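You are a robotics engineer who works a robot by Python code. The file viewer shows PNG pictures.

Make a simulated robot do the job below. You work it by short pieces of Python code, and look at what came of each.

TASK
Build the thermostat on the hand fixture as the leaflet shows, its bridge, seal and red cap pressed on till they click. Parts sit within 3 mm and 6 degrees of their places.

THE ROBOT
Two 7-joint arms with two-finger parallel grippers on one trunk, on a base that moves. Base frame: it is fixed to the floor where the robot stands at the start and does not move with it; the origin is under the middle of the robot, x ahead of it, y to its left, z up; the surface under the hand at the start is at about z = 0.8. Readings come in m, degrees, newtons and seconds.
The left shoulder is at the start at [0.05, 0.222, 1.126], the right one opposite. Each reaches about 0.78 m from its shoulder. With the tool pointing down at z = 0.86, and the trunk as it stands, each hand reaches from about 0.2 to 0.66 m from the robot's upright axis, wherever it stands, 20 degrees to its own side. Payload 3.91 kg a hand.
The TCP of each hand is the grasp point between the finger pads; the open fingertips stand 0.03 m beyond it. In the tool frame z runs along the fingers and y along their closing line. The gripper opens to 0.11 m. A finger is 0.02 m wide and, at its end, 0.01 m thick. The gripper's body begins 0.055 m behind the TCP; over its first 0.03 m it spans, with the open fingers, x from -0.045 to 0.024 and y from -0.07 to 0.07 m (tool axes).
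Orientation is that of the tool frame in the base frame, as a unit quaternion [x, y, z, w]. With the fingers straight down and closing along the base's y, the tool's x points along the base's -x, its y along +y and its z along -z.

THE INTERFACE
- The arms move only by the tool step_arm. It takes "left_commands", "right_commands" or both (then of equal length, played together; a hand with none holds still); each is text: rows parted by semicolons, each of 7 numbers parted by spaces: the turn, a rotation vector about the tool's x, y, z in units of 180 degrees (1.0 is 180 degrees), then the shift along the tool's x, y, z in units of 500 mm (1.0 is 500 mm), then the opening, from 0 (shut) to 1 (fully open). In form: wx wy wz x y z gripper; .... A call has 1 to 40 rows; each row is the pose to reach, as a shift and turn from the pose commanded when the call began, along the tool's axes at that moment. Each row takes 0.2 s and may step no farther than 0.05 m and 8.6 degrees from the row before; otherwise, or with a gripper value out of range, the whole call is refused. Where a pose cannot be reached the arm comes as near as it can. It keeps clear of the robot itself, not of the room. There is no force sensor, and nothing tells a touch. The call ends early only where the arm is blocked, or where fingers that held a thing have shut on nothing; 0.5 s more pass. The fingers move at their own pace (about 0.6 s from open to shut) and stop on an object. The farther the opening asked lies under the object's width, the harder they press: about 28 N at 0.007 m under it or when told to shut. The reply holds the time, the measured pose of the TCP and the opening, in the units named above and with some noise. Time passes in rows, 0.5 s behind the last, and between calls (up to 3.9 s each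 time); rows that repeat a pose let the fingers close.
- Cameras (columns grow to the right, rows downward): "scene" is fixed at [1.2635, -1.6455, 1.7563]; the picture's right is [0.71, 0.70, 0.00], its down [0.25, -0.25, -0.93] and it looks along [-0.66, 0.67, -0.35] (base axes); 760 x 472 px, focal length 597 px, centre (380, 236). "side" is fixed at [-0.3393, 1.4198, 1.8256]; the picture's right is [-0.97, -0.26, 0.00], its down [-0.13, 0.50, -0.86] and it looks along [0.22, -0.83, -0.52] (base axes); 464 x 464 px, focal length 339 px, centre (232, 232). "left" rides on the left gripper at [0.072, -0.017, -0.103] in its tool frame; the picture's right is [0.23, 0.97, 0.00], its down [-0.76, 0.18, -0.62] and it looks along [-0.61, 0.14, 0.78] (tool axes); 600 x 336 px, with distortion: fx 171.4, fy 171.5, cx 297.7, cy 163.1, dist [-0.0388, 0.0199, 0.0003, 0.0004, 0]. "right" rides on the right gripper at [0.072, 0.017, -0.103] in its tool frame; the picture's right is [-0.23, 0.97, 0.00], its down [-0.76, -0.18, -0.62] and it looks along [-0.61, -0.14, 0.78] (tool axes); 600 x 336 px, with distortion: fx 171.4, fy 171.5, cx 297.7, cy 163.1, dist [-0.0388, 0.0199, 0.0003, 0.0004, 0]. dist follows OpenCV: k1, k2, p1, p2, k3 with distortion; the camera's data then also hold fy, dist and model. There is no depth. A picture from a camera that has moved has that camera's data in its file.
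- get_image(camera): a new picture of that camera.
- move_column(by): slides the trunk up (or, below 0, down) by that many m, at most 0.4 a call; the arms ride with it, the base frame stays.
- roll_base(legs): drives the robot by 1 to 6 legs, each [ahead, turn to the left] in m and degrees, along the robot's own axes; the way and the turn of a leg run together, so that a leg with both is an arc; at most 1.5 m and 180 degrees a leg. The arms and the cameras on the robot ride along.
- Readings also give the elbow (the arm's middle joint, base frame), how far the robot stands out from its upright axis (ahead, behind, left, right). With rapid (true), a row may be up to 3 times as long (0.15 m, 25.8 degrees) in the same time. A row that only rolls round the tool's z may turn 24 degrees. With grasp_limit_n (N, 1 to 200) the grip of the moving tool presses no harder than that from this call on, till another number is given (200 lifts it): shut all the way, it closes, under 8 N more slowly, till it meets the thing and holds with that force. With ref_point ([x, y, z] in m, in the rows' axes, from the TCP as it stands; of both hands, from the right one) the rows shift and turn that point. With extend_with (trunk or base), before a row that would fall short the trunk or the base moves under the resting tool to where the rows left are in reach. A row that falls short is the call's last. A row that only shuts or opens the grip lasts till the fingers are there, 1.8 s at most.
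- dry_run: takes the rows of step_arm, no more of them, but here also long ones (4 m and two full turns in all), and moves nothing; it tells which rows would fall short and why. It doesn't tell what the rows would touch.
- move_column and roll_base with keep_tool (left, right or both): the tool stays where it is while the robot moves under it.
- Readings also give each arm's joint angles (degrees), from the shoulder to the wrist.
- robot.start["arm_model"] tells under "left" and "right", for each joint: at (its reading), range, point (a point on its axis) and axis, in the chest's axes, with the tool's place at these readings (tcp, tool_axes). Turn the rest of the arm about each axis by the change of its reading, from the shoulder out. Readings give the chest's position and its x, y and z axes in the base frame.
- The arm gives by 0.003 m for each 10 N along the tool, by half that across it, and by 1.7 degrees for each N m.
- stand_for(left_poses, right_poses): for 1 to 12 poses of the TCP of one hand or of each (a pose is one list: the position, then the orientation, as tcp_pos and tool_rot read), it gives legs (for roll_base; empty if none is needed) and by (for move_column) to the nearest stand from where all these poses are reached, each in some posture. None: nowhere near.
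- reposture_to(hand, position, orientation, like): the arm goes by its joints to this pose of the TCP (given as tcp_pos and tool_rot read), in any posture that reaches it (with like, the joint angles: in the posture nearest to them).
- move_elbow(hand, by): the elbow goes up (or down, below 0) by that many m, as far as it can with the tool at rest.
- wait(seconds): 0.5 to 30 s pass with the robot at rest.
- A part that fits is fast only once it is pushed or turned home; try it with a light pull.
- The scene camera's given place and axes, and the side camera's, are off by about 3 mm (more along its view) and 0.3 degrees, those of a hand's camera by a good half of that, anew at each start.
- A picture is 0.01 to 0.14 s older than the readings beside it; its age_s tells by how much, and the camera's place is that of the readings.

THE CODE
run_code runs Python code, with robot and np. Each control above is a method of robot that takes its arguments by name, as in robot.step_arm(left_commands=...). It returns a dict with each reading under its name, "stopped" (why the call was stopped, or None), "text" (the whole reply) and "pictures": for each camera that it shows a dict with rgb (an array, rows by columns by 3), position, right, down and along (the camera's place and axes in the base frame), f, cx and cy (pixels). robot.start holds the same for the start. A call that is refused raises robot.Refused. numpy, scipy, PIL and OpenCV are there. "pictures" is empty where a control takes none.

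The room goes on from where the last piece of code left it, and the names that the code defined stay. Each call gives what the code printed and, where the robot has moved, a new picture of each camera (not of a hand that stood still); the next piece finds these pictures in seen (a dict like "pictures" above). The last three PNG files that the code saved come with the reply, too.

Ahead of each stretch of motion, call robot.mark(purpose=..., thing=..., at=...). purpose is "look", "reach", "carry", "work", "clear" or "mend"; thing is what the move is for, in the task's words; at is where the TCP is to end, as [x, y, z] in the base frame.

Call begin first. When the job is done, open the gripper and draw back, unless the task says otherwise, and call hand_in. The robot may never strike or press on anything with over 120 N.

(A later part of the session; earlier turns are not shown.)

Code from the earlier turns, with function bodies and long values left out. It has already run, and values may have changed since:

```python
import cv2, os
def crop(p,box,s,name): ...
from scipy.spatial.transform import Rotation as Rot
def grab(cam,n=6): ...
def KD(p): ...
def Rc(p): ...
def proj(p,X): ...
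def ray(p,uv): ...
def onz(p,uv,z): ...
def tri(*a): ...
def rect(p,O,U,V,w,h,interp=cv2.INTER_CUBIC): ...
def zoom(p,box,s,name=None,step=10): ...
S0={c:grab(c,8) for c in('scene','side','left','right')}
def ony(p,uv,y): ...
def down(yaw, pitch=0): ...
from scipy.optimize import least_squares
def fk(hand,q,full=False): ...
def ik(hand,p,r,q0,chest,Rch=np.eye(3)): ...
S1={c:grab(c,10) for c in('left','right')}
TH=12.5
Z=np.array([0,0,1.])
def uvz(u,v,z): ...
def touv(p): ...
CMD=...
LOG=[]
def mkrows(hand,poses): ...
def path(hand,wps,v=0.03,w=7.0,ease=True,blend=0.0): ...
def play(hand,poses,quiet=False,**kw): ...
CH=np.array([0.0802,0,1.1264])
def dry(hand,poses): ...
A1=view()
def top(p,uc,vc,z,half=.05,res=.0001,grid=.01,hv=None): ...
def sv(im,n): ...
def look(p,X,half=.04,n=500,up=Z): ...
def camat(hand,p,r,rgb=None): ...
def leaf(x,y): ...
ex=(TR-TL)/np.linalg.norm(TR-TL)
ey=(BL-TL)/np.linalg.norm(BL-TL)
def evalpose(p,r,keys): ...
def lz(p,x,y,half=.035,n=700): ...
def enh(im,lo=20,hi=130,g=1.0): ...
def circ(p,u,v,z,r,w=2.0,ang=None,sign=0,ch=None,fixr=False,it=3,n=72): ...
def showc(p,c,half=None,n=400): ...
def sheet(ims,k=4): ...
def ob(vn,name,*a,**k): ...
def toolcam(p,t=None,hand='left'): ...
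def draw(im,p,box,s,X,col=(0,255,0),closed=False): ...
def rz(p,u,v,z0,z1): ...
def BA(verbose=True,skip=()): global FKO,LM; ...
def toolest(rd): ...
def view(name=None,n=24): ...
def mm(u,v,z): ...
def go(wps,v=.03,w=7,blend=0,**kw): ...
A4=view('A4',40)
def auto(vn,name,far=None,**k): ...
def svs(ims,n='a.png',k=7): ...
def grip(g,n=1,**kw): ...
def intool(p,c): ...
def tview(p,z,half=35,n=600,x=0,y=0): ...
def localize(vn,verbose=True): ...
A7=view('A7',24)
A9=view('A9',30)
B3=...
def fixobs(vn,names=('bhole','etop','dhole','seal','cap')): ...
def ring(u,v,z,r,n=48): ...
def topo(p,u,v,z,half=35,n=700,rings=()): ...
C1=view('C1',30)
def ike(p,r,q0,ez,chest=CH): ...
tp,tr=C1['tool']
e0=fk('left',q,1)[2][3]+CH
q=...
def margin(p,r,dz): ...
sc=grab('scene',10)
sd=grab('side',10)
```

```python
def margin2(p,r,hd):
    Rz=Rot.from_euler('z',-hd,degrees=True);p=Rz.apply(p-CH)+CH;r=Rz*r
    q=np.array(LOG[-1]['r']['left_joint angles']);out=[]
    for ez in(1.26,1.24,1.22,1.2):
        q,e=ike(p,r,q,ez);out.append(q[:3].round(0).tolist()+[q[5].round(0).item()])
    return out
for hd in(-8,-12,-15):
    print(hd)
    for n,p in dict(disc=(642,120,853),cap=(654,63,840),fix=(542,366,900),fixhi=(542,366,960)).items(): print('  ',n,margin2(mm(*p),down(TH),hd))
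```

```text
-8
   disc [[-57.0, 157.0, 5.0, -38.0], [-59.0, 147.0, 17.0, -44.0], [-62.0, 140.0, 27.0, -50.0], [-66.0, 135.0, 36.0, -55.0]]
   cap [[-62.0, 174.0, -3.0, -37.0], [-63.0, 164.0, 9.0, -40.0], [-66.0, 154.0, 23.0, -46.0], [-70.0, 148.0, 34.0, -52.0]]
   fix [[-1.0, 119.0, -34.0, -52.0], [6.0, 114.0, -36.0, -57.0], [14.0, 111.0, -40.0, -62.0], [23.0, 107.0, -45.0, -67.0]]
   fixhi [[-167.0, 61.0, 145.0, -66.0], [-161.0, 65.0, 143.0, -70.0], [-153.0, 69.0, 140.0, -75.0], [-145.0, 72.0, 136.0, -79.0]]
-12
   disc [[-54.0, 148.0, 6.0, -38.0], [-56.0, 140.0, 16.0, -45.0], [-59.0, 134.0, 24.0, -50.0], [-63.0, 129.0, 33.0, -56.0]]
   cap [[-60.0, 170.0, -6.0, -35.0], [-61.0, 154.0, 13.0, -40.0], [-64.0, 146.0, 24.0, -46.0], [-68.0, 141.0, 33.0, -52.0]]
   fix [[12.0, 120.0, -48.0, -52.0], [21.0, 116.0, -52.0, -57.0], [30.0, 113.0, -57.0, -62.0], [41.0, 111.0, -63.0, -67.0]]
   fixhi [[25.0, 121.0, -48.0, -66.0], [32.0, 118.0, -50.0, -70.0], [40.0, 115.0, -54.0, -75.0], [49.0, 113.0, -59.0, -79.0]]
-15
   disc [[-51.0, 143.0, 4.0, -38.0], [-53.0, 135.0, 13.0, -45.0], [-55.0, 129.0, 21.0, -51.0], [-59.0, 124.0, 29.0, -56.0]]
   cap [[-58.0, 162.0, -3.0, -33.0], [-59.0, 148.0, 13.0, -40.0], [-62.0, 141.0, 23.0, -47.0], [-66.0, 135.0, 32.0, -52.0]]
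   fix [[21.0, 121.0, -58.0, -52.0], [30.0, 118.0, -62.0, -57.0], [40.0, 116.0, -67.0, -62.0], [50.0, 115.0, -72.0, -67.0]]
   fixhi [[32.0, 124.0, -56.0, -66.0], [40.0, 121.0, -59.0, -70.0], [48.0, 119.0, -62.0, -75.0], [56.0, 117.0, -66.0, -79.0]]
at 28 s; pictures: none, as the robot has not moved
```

```python
robot.mark(purpose='reach',thing='brass valve disc',at=list(mm(642.3,120.2,853)))
r=robot.roll_base(legs=[[0,-15]],keep_tool='left')
print(r['text'])
LOG.append(dict(hand='left',cmd=None,r={k:v for k,v in r.items() if k!='pictures'}))
```

```text
time: 31.1
left_tcp_pos: [0.5965, 0.259, 0.887]
left_tool_rot: [-0.119, 0.993, 0.0, 0.0]
left_finger_gap: 0.0301
left_joint angles: [-51.1, 123.7, 25.2, 96.9, 109.8, -58.7, 51.6]
left_elbow: [0.3892, 0.398, 1.2193]
right_tcp_pos: [0.4711, -0.099, 1.138]
right_tool_rot: [0.133, 0.991, 0.001, -0.001]
right_finger_gap: 0.1101
right_joint angles: [104.9, 8.7, -69.9, 82.5, -77.1, 113.4, -100.5]
right_elbow: [0.3369, -0.3255, 1.2094]
trunk travel left (down, up): [-0.368, 0.114]
robot x, y, heading: [0.0814, 0.0005, -14.8]
stands out: [0.48, 0.293, 0.536, 0.314]
chest position: [0.0807, -0.0003, 1.1266]
chest axes: [[0.9658, -0.2592, 0.0], [0.2592, 0.9658, 0.0], [0.0, 0.0, 1.0]]
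at 31 s; pictures: scene, right, side
```

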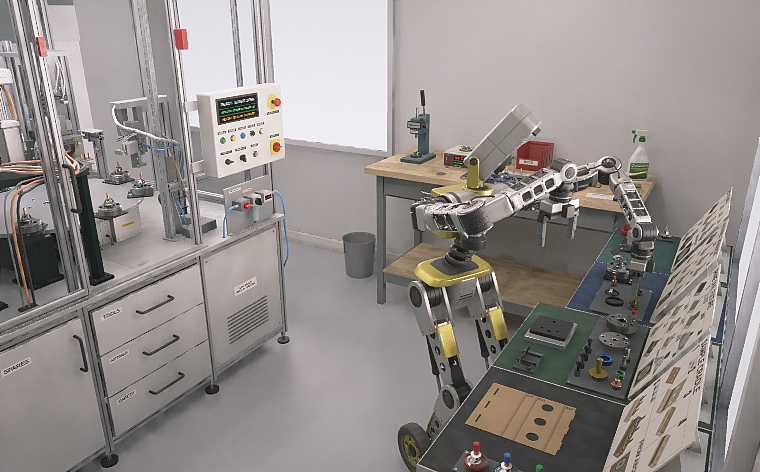

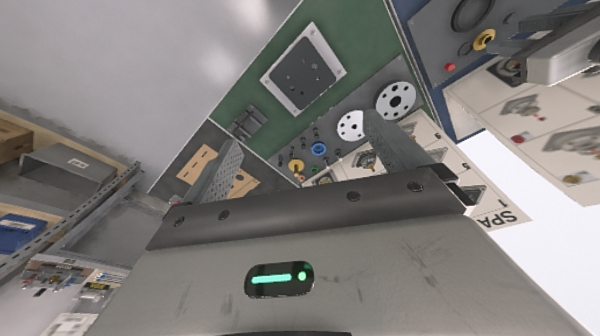

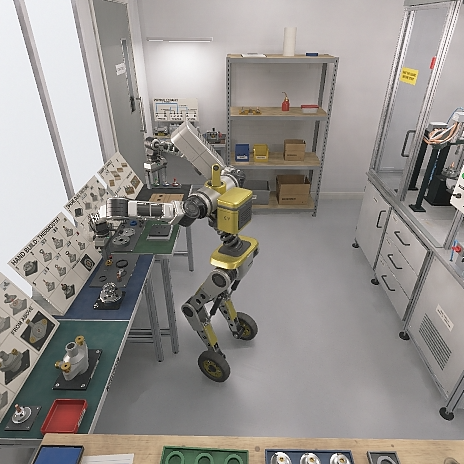

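```python
fk0=fk
def fkw(rd):
    fp,fr=fk('left',rd['left_joint angles'])
    if 'chest axes' in rd and rd['chest axes'][0][1]<-.1:
        Rz=Rot.from_euler('z',-14.97,degrees=True);return Rz.apply(fp),Rz*fr
    return fp,fr
def toolest(rd):
    fp,fr=fkw(rd);tp=fp+CH+(FKO[:3]+fr.apply(FKO[3:]))/1000
    mr=Rot.from_quat(rd['left_tool_rot'])
    return .65*tp+.35*np.array(rd['left_tcp_pos']),Rot.from_rotvec(.4*(mr*fr.inv()).as_rotvec())*fr
def play(hand,poses,quiet=False,**kw):
    r=robot.step_arm(**{hand+'_commands':mkrows(hand,poses)},**kw)
    CMD[hand]=list(poses[-1])
    mp=np.array(r[hand+'_tcp_pos']);mr=Rot.from_quat(r[hand+'_tool_rot'])
    LOG.append(dict(hand=hand,cmd=list(CMD[hand]),r={k:v for k,v in r.items() if k!='pictures'}))
    tp,tr=toolest(r) if hand=='left' else (mp,mr)
    print('t',r['time'],'cmd',(touv(CMD[hand][0])*1000).round(1),'read err',(touv(mp-CMD[hand][0])*1000).round(1),'est err',(touv(tp-CMD[hand][0])*1000).round(1),'rot err',np.degrees(touv((tr*CMD[hand][1].inv()).as_rotvec())).round(2),'gap',r[hand+'_finger_gap'],'q',r[hand+'_joint angles'],'chest',r['chest position'],r['chest axes'][0])
    if r['stopped'] or len(r['text'].splitlines())>17: print('STOP',r['stopped']);print(r['text'])
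    return r
C2=view('C2',30)
def trayobs(vn,names): return [auto(vn,n,80) if n in('etop','seal') else auto(vn,n) for n in names.split()]
ims=[auto('C2','disc',ang=[(110,240)],fixr=True)]+trayobs('C2','dhole bhole etop cap t1 t2 b2')
localize('C2')
R2=grab('right',24)
sv(np.hstack([rect(R2,leaf(.68,.08),ex*.0002,ey*.0002,700,900),np.vstack([look(R2,mm(642,120,830),.04,450),look(R2,mm(654,63,815),.02,450)])]),'a.png')
```

```text
tool uvz [638.36 124.67 886.46] tilt [-0.01  0.05  0.14] given cam in tool [  72.7  -17.2 -103.7]
C2 tool [638.8  124.68 886.27] -cmd [-3.5   4.88 18.27] tilt [-0.03  0.07  0.08] {'disc': [0.1, 0.1], 'dhole': [-0.1, 0.0], 'bhole': [-0.0, 0.0], 'etop': [0.3, 0.0], 'cap': [-0.0, -0.2], 't1': [-0.3, -0.2], 't2': [0.3, -0.1], 'b2': [-0.2, 0.0]}
at 31 s; pictures: a.png
```

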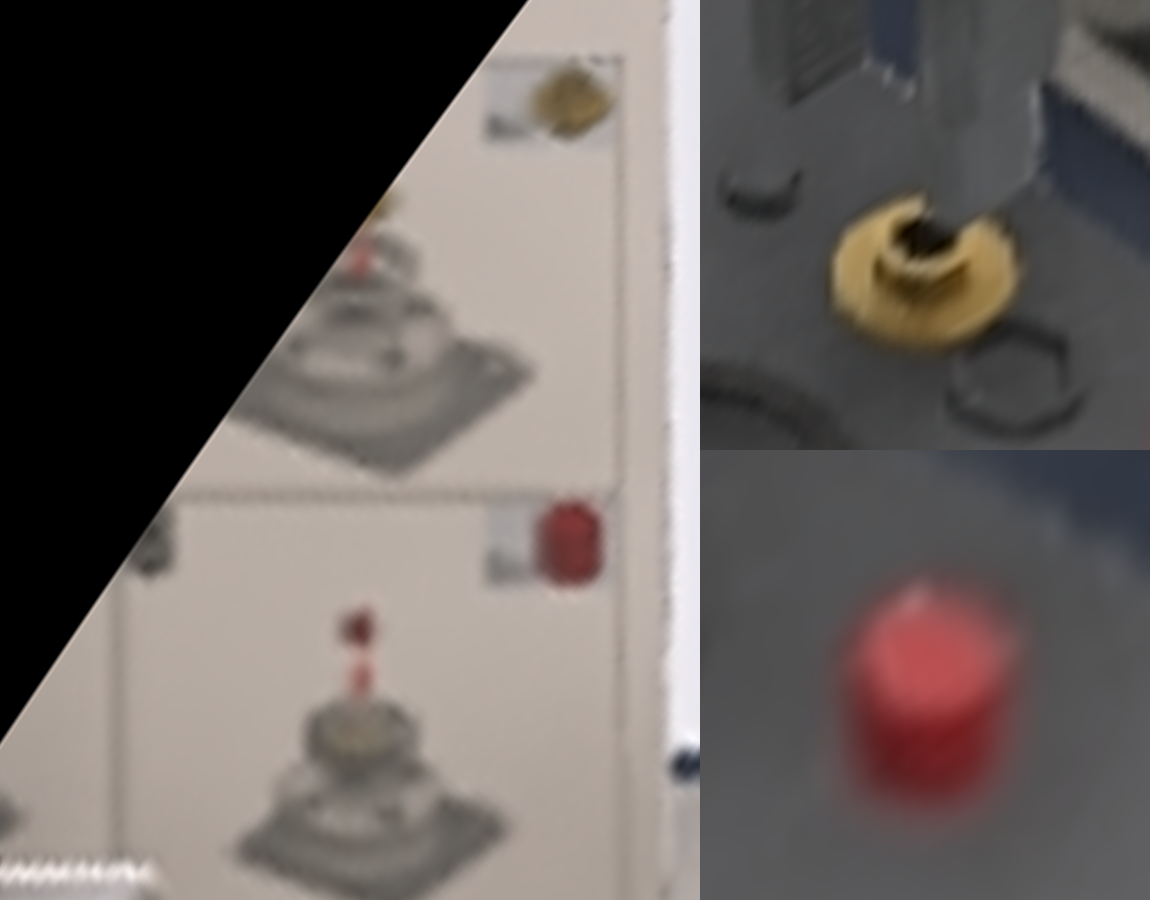

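```python
CMD['left']=[C2['tool'][0].copy(),down(TH+1),.28]
r=go([(642.3,120.2,870,1,.28),(642.3,120.2,853.3,1,.28)],v=.009)
C3=view('C3',24)
ims=[auto('C3','disc',ang=[(130,230),(-30,40)],fixr=True)]+trayobs('C3','dhole bhole etop cap t1 t2 b2')
localize('C3');print(LM['dhole'])
sv(np.hstack([tview(C3,24.5,30),tview(C3,33.5,30)]),'b.png')
```

```text
t 32.4 cmd [642.3 120.2 853.3] read err [1.1 0.6 0.2] est err [0.3 1.3 0.1] rot err [-0.01  0.07  0.16] gap 0.0301 q [-57.6, 125.7, 26.0, 94.3, 109.6, -53.9, 51.6] chest [0.0807, -0.0003, 1.1266] [0.9658, -0.2592, -0.0001]
tool uvz [642.56 121.51 853.37] tilt [-0.01  0.07  0.16] given cam in tool [  72.2  -18.3 -103.9]
C3 tool [642.51 121.21 852.86] -cmd [ 0.21  1.01 -0.44] tilt [0.02 0.09 0.1 ] {'disc': [-0.1, -0.1], 'dhole': [-0.4, 0.2], 'bhole': [0.6, -0.0], 'etop': [-0.5, -0.0], 'cap': [0.1, -0.4], 't1': [0.1, -0.0], 't2': [0.3, 0.0], 'b2': [0.3, 0.1]}
[642.3685 120.1945 828.5475   5.4347]
at 32 s; pictures: scene, left, side, b.png
```

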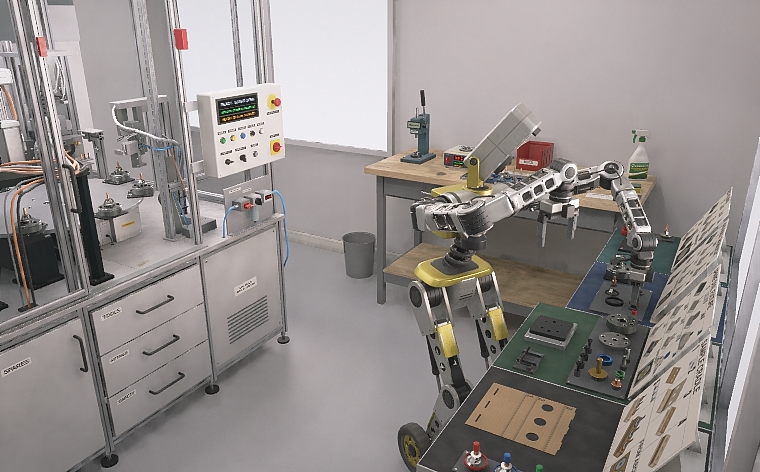

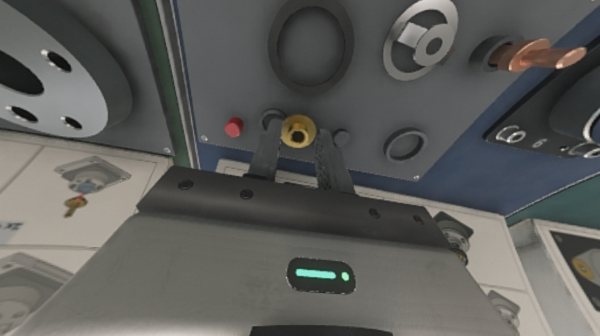

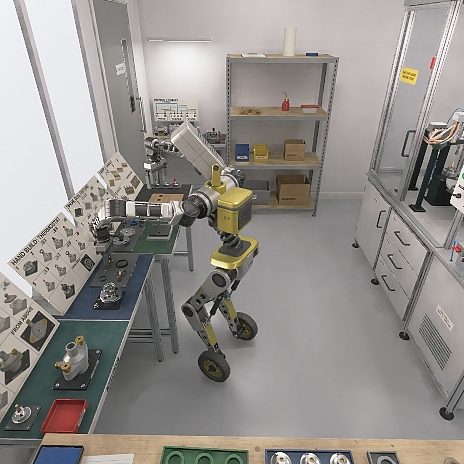

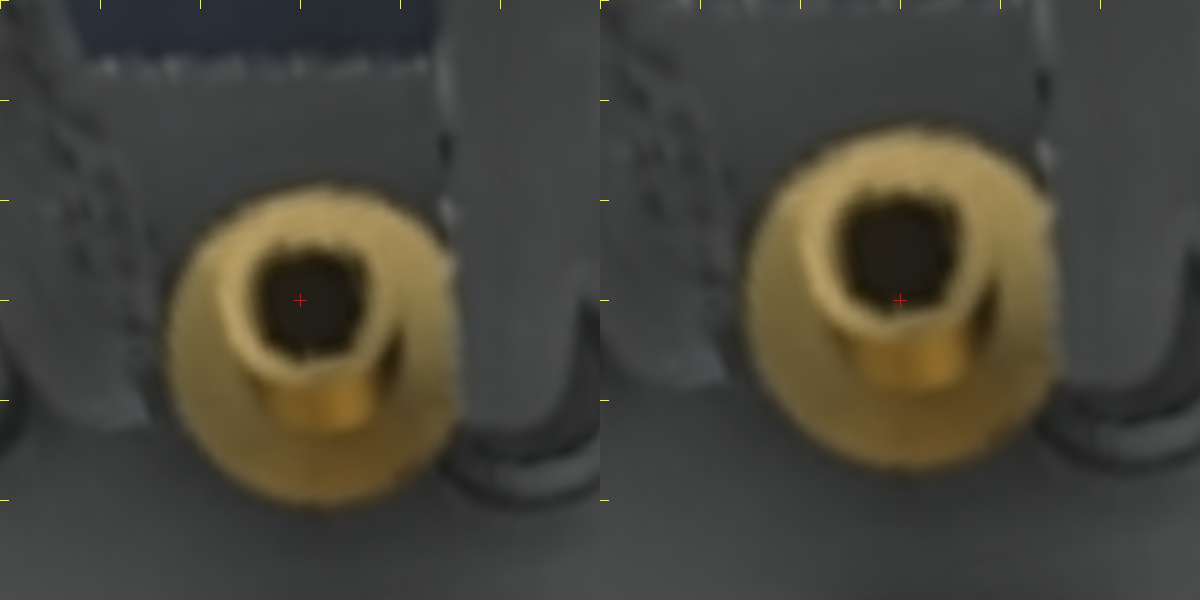

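```python
p_=mm(642.3,119.4,853.3);r_=down(TH+1)
r=play('left',[(p_,r_,.21),(p_,r_,0)],grasp_limit_n=10)
C4=view('C4',20)
ims=trayobs('C4','bhole etop cap t1 t2 b2');localize('C4')
if .014<r['left_finger_gap']<.021:
    W=[(mm(*a),r_,0) for a in((642.3,119.4,880),(610,220,925),(555,340,938),(541.7,364.8,934),(541.7,364.8,920))]
    ps=path('left',W,v=.028,blend=.5);d=dry('left',ps);print(d)
    if d.startswith('every'):
        robot.mark(purpose='carry',thing='brass valve disc',at=list(mm(541.7,365.5,905)))
        r=play('left',ps)
        C5=view('C5',30)
        ims=fixobs('C5',('bhole','etop','seal','cap'))+[auto('C5','fixtop',ang=[(90,130),(230,290)]),auto('C5','b2')]
        localize('C5')
        sv(np.hstack([tview(C4,33.3,35,500),tview(C5,33.3,35,500),topo(C5,541.8,365.5,877,35,500,[(541.8,365.5,877,27)])]),'b.png')
```

```text
t 33.8 cmd [642.3 119.4 853.3] read err [ 1.3  1.  -1. ] est err [ 0.   1.3 -0.3] rot err [0.04 0.08 0.14] gap 0.0173 q [-57.6, 125.9, 26.0, 94.4, 109.6, -53.9, 51.8] chest [0.0807, -0.0003, 1.1266] [0.9658, -0.2592, 0.0]
tool uvz [642.31 120.66 853.05] tilt [0.04 0.08 0.14] given cam in tool [  72.6  -18.2 -104.1]
C4 tool [642.39 120.49 852.9 ] -cmd [ 0.09  1.09 -0.4 ] tilt [0.01 0.05 0.1 ] {'bhole': [0.3, -0.1], 'etop': [-0.6, -0.1], 'cap': [-0.2, 0.2], 't1': [0.1, -0.1], 't2': [-0.3, 0.1], 'b2': [0.2, 0.3]}
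every row is in reach
t 36.9 cmd [541.7 364.8 920. ] read err [-1.8 -1.3  0.8] est err [-2.6 -0.6  0.7] rot err [-0.03  0.09 -0.  ] gap 0.0173 q [-44.7, 60.5, 61.9, 107.9, 73.7, -108.3, 19.7] chest [0.0807, -0.0003, 1.1261] [0.9658, -0.2592, 0.0]
tool uvz [539.06 364.2  920.7 ] tilt [-0.03  0.09 -0.  ] given cam in tool [  71.7  -19.5 -102.9]
C5 tool [539.56 363.79 920.27] -cmd [-2.14 -1.01  0.27] tilt [ 0.02  0.08 -0.07] {'s3': [0.2, -0.1], 's4': [-0.1, 0.0], 'bhole': [-0.0, 0.1], 'etop': [-0.2, -0.2], 'seal': [0.2, -0.1], 'cap': [-0.2, -0.1], 'fixtop': [-0.0, 0.2], 'b2': [-0.2, -0.1]}
at 37 s; pictures: scene, left, side, b.png
```

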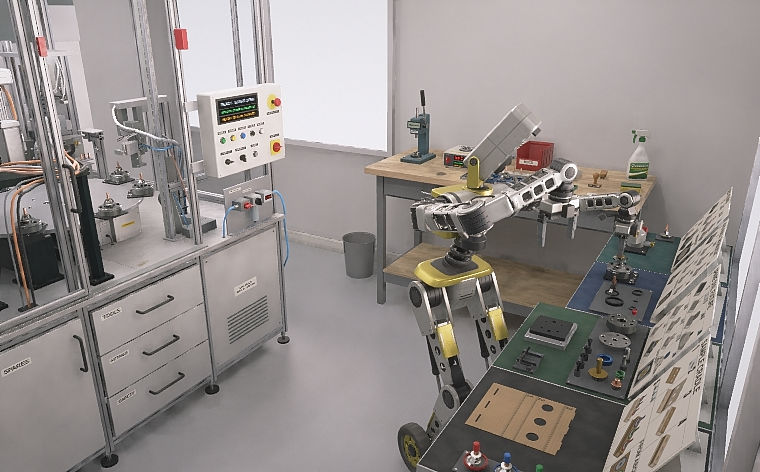

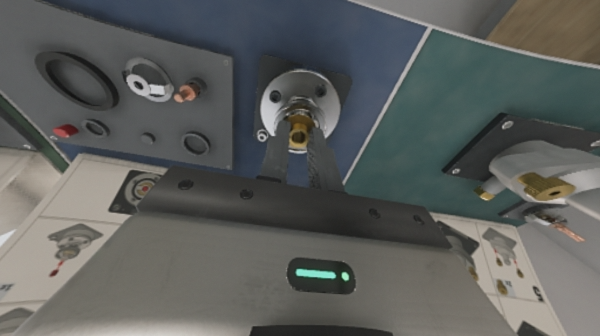

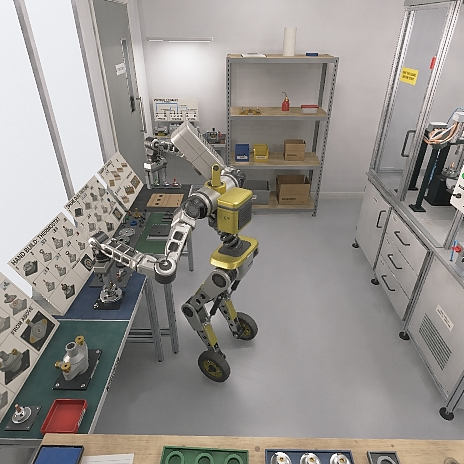

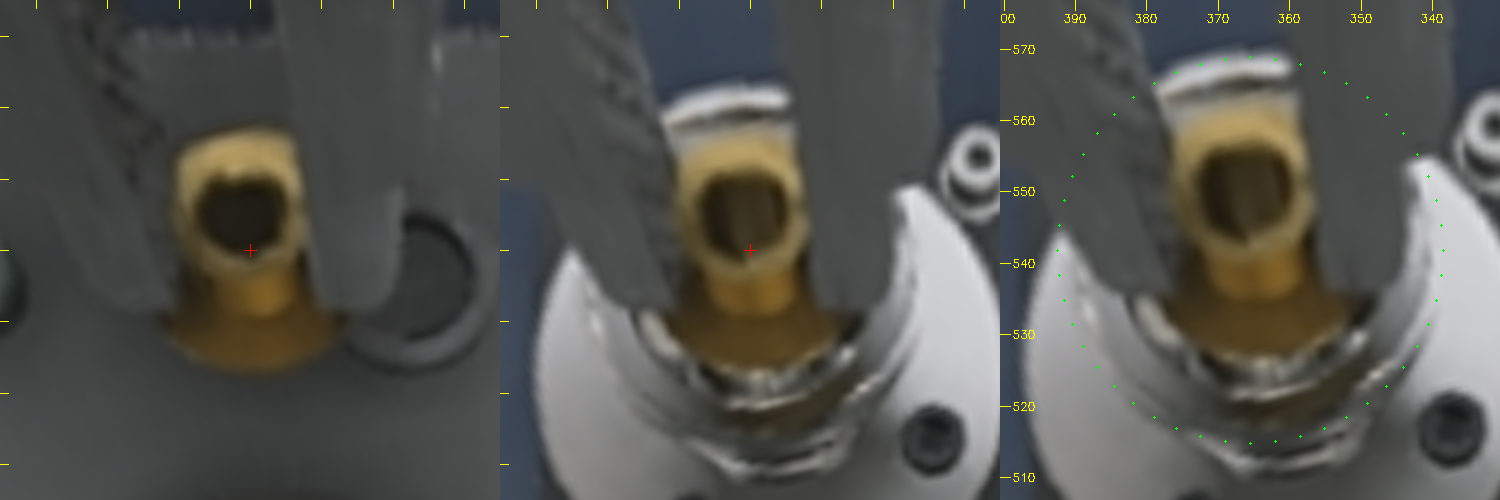

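```python
CMD['left'][1]=Rot.from_rotvec(np.radians(uvz(.02,.09,.09)))*CMD['left'][1]
def fixloc(vn,names=('bhole','etop','seal','cap'),n=30):
    p=view(vn,n);ims=fixobs(vn,names)+[auto(vn,'fixtop',ang=[(90,130),(230,290)]),auto(vn,'b2')];localize(vn);return p
r=go([(543.4,366.1,917,1,0)],v=.005)
C6=fixloc('C6')
```

```text
t 37.8 cmd [543.4 366.1 917. ] read err [-0.6 -1.2  0.1] est err [-1.   0.2  0.2] rot err [-0.04  0.04  0.13] gap 0.0173 q [-44.6, 60.8, 61.2, 106.8, 73.4, -107.4, 19.2] chest [0.0807, -0.0003, 1.126] [0.9658, -0.2592, 0.0]
tool uvz [542.42 366.32 917.19] tilt [-0.04  0.04  0.13] given cam in tool [  73.9  -19.1 -104.5]
C6 tool [542.96 365.78 917.06] -cmd [-0.44 -0.32  0.06] tilt [0.11 0.05 0.02] {'s3': [-0.1, 0.2], 's4': [0.1, -0.2], 'bhole': [-0.1, -0.1], 'etop': [-0.5, 0.0], 'seal': [0.2, -0.1], 'cap': [-0.0, -0.0], 'fixtop': [0.0, 0.5], 'b2': [-0.2, -0.2]}
at 38 s; pictures: scene, left, side
```

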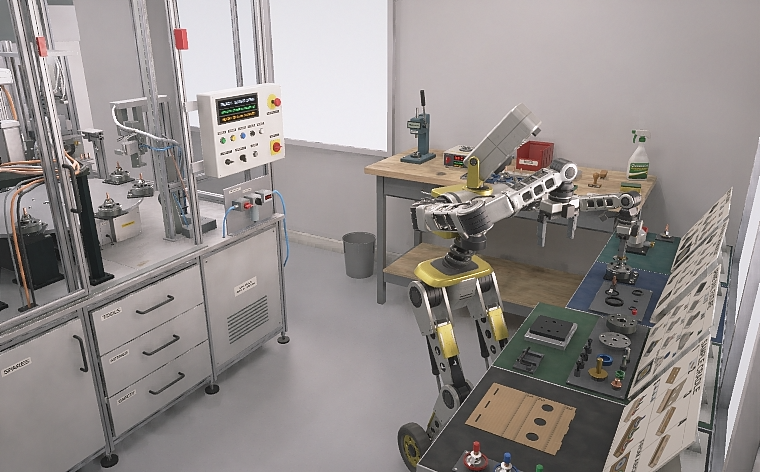

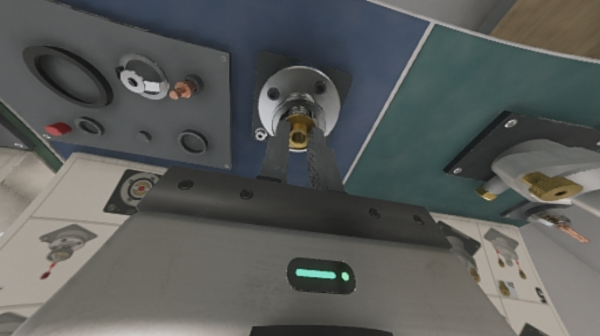

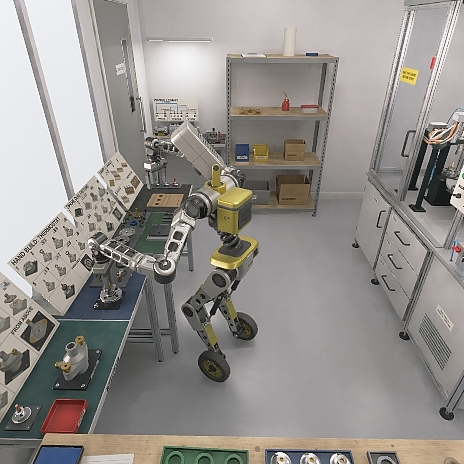

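```python
r_=down(TH+1)
r=play('left',[(mm(542.3,365.8,z),r_,0) for z in(916.3,914.8,913,910.5,907.8,905.8)])
C7=fixloc('C7')
sv(np.hstack([tview(C6,33.3,35,500),tview(C7,33.3,35,500),topo(C7,541.8,365.5,877,35,500,[(541.8,365.5,877,27)])]),'b.png')
```

```text
t 39.2 cmd [542.3 365.8 905.8] read err [-0.6  0.5  0.5] est err [-0.1  1.2  0.8] rot err [0.05 0.02 0.07] gap 0.0173 q [-44.6, 60.2, 59.6, 106.6, 72.5, -105.8, 18.8] chest [0.0804, -0.0006, 1.1261] [0.9658, -0.2592, 0.0002]
tool uvz [542.16 367.01 906.58] tilt [0.05 0.02 0.07] given cam in tool [  72.5  -18.  -104. ]
C7 tool [543.13 366.28 906.71] -cmd [0.83 0.48 0.91] tilt [ 0.08  0.02 -0.03] {'s3': [-0.1, -0.4], 's4': [0.3, -0.0], 'bhole': [0.1, 0.0], 'etop': [-0.1, -0.1], 'seal': [-0.0, -0.1], 'cap': [-0.0, -0.0], 'fixtop': [-0.1, 0.4], 'b2': [-0.3, -0.1]}
at 39 s; pictures: scene, left, side, b.png
```

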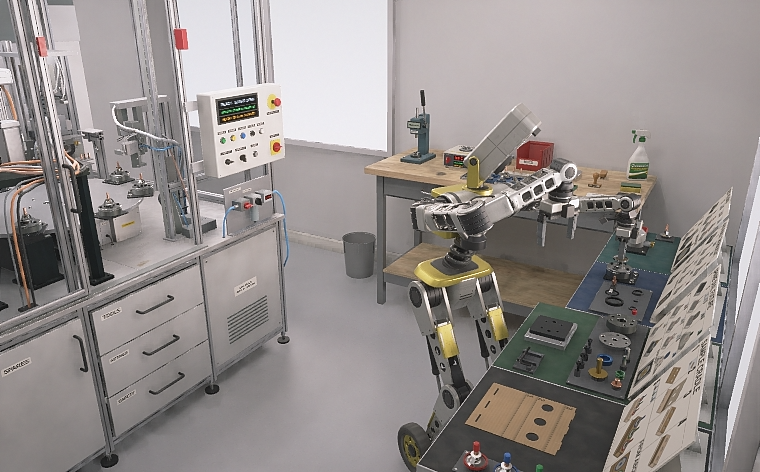

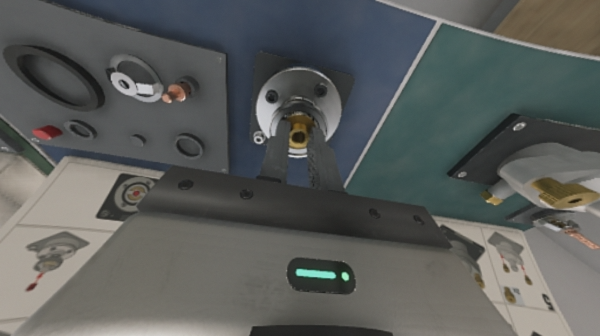

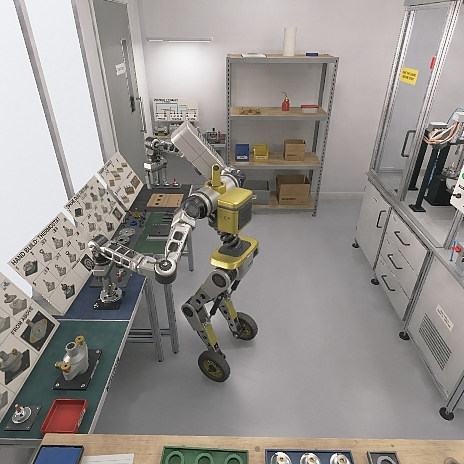

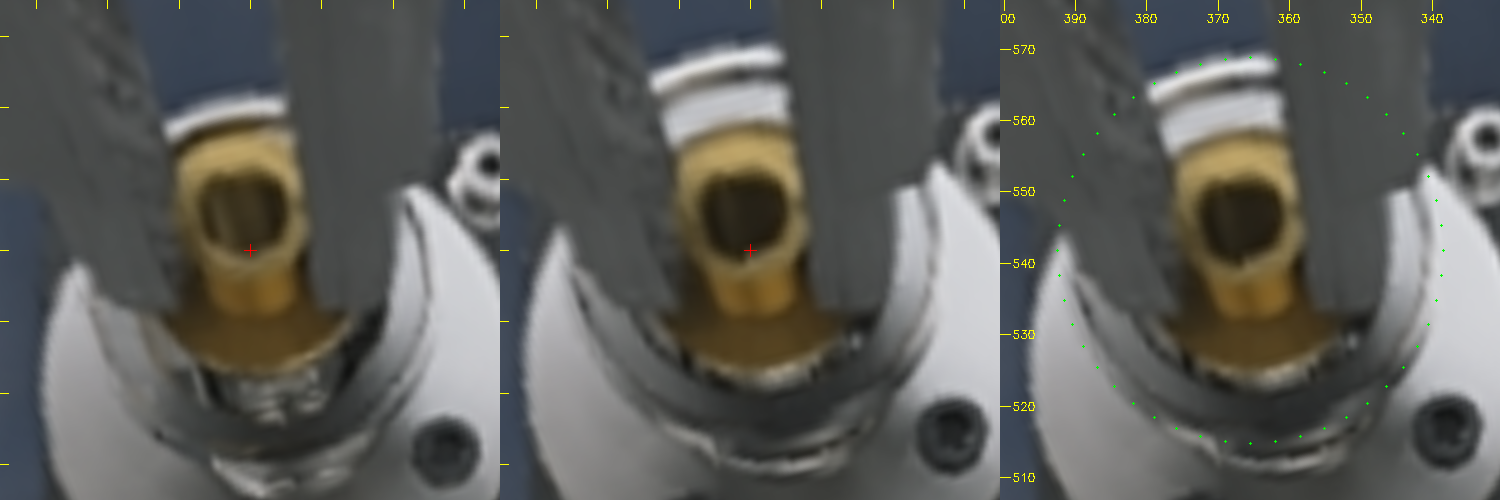

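```python
r=play('left',[(mm(541.0,365.1,905.4),r_,0)])
C8=fixloc('C8',n=16)
robot.mark(purpose='clear',thing='brass valve disc',at=list(mm(541,365.1,925)))
r=grip(.21)
C9=fixloc('C9')
c=circ(C9,541.8,365.5,881.5,5.5,w=1.5,sign=1);print({k:c[k] for k in 'uvr'})
c=circ(C8,541.8,365.5,881.5,5.5,w=1.5,sign=1);print({k:c[k] for k in 'uvr'})
sv(np.hstack([tview(C8,33.3,35,500),tview(C9,33.3,35,500),topo(C9,541.8,365.5,873,35,500,[(541.8,365.5,877,27),(541.8,365.5,873,16.5)])]),'b.png')
```

```text
t 39.9 cmd [541.  365.1 905.4] read err [1.7 0.1 1.2] est err [0.9 0.8 1.4] rot err [ 0.18 -0.12 -0.01] gap 0.0173 q [-44.7, 60.0, 59.7, 107.1, 72.4, -105.8, 19.0] chest [0.0805, -0.0005, 1.1261] [0.9658, -0.2592, 0.0001]
tool uvz [541.89 365.91 906.76] tilt [ 0.18 -0.12 -0.01] given cam in tool [  73.6  -18.8 -104.7]
C8 tool [542.21 365.27 906.67] -cmd [1.21 0.17 1.27] tilt [ 0.2  -0.12 -0.06] {'s3': [-0.1, -0.3], 's4': [-0.0, -0.3], 'bhole': [0.1, 0.1], 'etop': [-0.1, -0.3], 'seal': [-0.1, -0.1], 'cap': [0.1, 0.0], 'fixtop': [-0.0, 0.4], 'b2': [-0.2, -0.2]}
t 40.4 cmd [541.  365.1 905.4] read err [ 0.5 -0.3 -1.8] est err [-0.3  0.4 -1. ] rot err [ 0.21 -0.11  0.  ] gap 0.0232 q [-44.8, 59.7, 59.5, 107.4, 72.2, -105.6, 19.1] chest [0.0807, -0.0003, 1.126] [0.9658, -0.2592, 0.0]
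tool uvz [540.68 365.45 904.37] tilt [ 0.21 -0.11  0.  ] given cam in tool [  71.6  -19.3 -103.4]
C9 tool [541.43 364.72 904.44] -cmd [ 0.43 -0.38 -0.96] tilt [ 0.22 -0.15 -0.08] {'s3': [0.0, -0.2], 's4': [-0.2, -0.3], 'bhole': [0.0, 0.1], 'etop': [-0.1, -0.5], 'seal': [0.1, -0.1], 'cap': [-0.3, 0.0], 'fixtop': [-0.0, 0.5], 'b2': [-0.1, -0.2]}
{'u': np.float64(543.3591290315999), 'v': np.float64(365.6463511968088), 'r': np.float64(6.134479413667897)}
{'u': np.float64(543.0250327259282), 'v': np.float64(365.1010240996818), 'r': np.float64(5.793861338806725)}
at 40 s; pictures: scene, left, side, b.png
```

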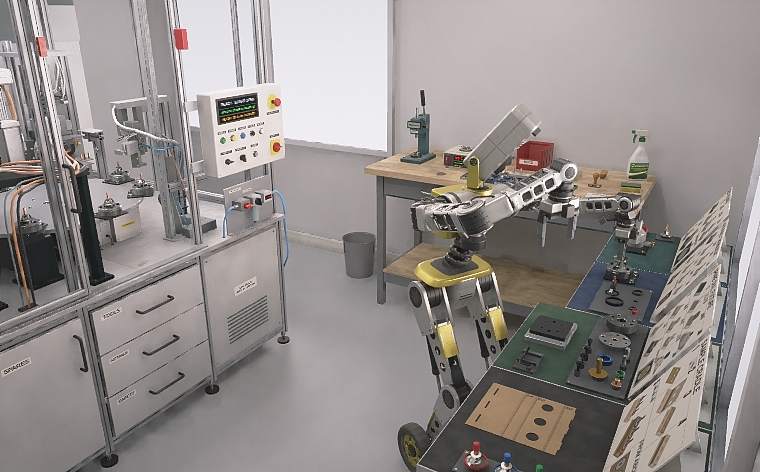

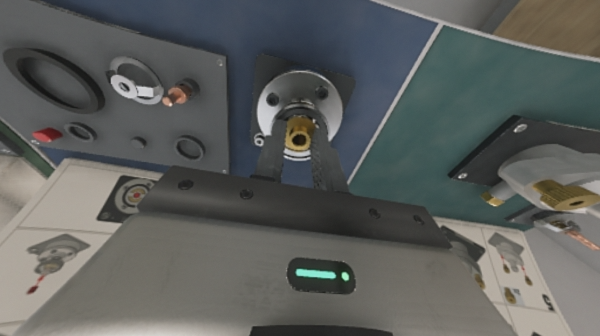

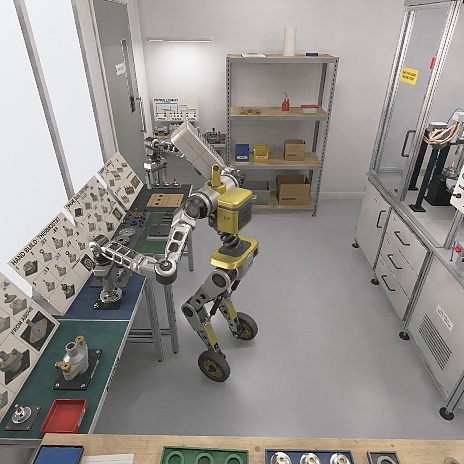

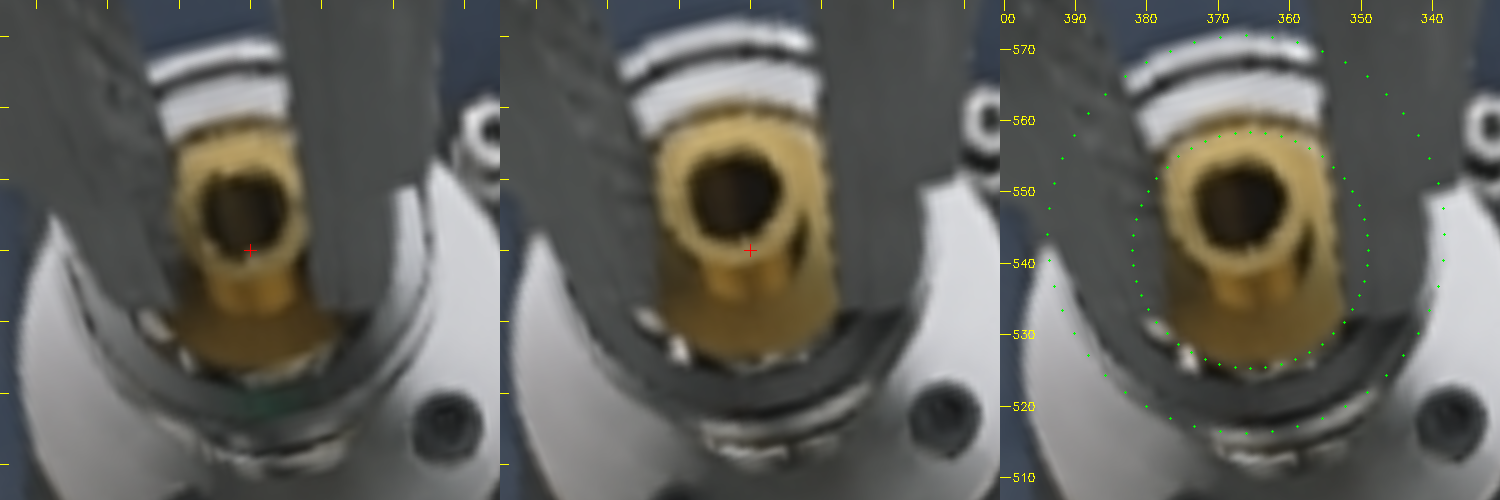

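```python
def side(p,u,v,zc,half=30,n=500,rings=(),hw=None):
    """rectify on the vertical plane through (u,v) facing the camera"""
    X=mm(u,v,zc);d=X-p['position'];d[2]=0;d/=np.linalg.norm(d);rt=np.cross(d,Z);s=2*half/n/1000;hw=hw or half;w=int(n*hw/half)
    im=rect(p,X-rt*hw/1000+Z*half/1000,rt*s,-Z*s,w,n)
    for z in range(int(np.ceil((zc-half)/5))*5,int(zc+half),5):
        y=int((zc+half-z)/1000/s);cv2.line(im,(0,y),(8,y),(255,255,0));cv2.putText(im,str(z),(10,y+4),0,.35,(255,255,0),1)
    cv2.line(im,(w//2,0),(w//2,10),(255,0,0));cv2.line(im,(w//2,n-10),(w//2,n),(255,0,0))
    return im
def looko(p,X,half,n,rings=()):
    im=look(p,X,half,n);d=X-p['position'];D=np.linalg.norm(d);d/=D;rt=np.cross(d,Z);rt/=np.linalg.norm(rt);dn=np.cross(d,rt)
    for rg in rings:
        Y=ring(*rg,n=36)-p['position'];Y=Y*(D/(Y@d))[:,None]
        for y in Y: cv2.circle(im,(int(round(n/2+y@rt/(2*half)*n)),int(round(n/2+y@dn/(2*half)*n))),1,(0,255,0),-1)
    return im
e=LM['etop'];print(e)
rg=[(e[0],e[1],852.6,3.6),(e[0],e[1],835,8),(e[0],e[1],830,8),(e[0],e[1],806.5,9.5)]
sv(np.vstack([np.hstack([looko(p,mm(e[0],e[1],830),.028,500,rg) for p in(C9,C3,A4)]),np.hstack([side(p,e[0],e[1],830,35,500) for p in(C9,C3,A9)])]),'a.png')
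```

```text
[550.0424 241.1834 852.5515   3.6144]
at 40 s; pictures: a.png
```

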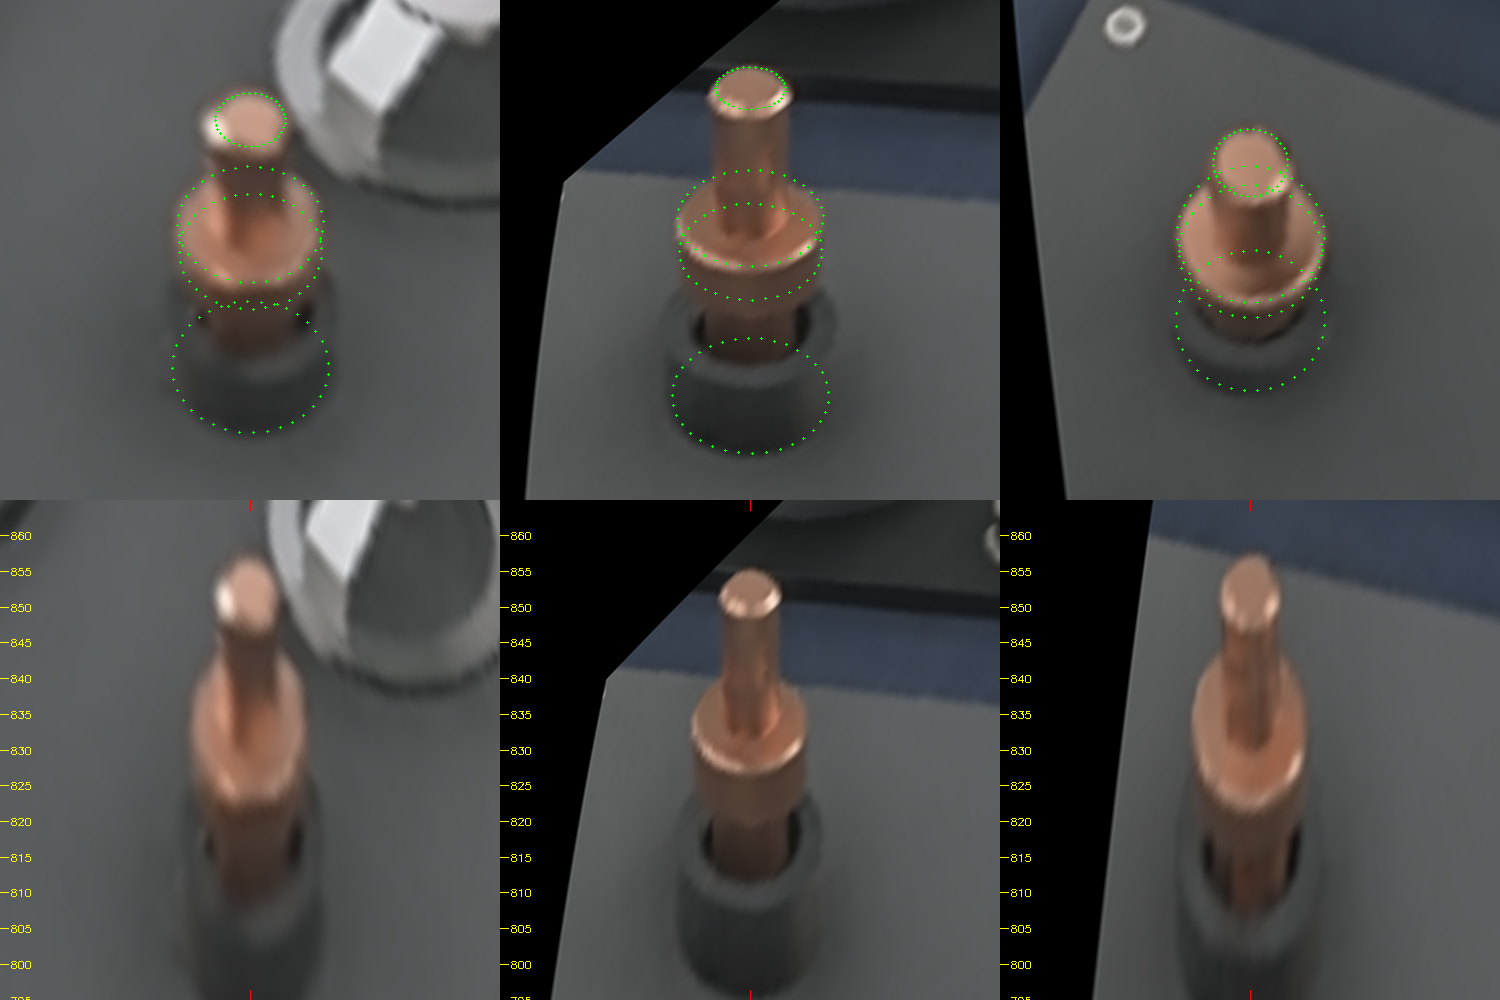

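```python
def gochk(wps,v=.028,blend=.5,**kw):
    W=[(mm(*a[:3]),a[3] if isinstance(a[3],Rot) else down(TH+a[3]),a[4]) for a in wps]
    ps=path('left',W,v=v,blend=blend);d=dry('left',ps)
    if not d.startswith('every'): print(d);raise RuntimeError('out of reach')
    return play('left',ps,**kw)
def flow(fast,slow,v=.028,vs=.008,blend=.5,pre=None,**kw):
    """one call: optional slow start, quick transit, slow last stretch"""
    f=lambda w:[(mm(*a[:3]),a[3] if isinstance(a[3],Rot) else down(TH+a[3]),a[4]) for a in w]
    keep=list(CMD['left']);ps=[]
    if pre: ps+=path('left',f(pre),v=vs*1.3,ease=False);CMD['left']=list(ps[-1])
    ps+=path('left',f(fast),v=v,blend=blend);CMD['left']=list(ps[-1])
    a=np.array(CMD['left'][0]);e=f(slow)[-1];n=max(2,int(np.ceil(np.linalg.norm(e[0]-a)/vs))+1);w=np.cumsum(np.linspace(1,.2,n));w/=w[-1]
    ps+=[(a+(e[0]-a)*t,e[1],e[2]) for t in w];CMD['left']=keep
    d=dry('left',ps)
    if not d.startswith('every'): print(d);raise RuntimeError('out of reach')
    return play('left',ps,**kw)
robot.mark(purpose='reach',thing='copper wax element',at=list(mm(550,241.1,858)))
r=flow([(543,340,928,1,.24),(550,260,912,1,.27),(550,240.8,886,1,.27)],[(550,240.8,858.3,1,.27)],pre=[(541,365.1,918,1,.21)])
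D1=view('D1',24)
ims=trayobs('D1','bhole cap t1 t2 b2')+[auto('D1','seal',80)]
localize('D1');svs(ims)
sv(np.hstack([tview(D1,5.8,25,500),tview(D1,23.8,25,500),looko(D1,mm(542,365.5,868),.04,500,[(542,365.5,877,27),(542.5,365.5,882.4,8.5)])]),'b.png')
```

```text
t 43.5 cmd [550.  240.8 858.3] read err [-0.1  1.1  0.6] est err [-0.8  1.5  0.5] rot err [-0.07 -0.1   0.13] gap 0.0293 q [-41.2, 74.5, 34.2, 116.1, 76.0, -87.9, 45.4] chest [0.0806, -0.0003, 1.1266] [0.9658, -0.2592, 0.0]
tool uvz [549.21 242.35 858.77] tilt [-0.07 -0.1   0.13] given cam in tool [  72.7  -18.9 -103.6]
D1 tool [549.46 241.45 859.1 ] -cmd [-0.54  0.65  0.8 ] tilt [-0.07 -0.12  0.06] {'bhole': [-0.1, 0.3], 'cap': [-0.1, -0.1], 't1': [0.3, 0.2], 't2': [-0.2, 0.1], 'b2': [-0.3, -0.1], 'seal': [0.1, -0.3]}
at 44 s; pictures: scene, left, side, a.png, b.png
```

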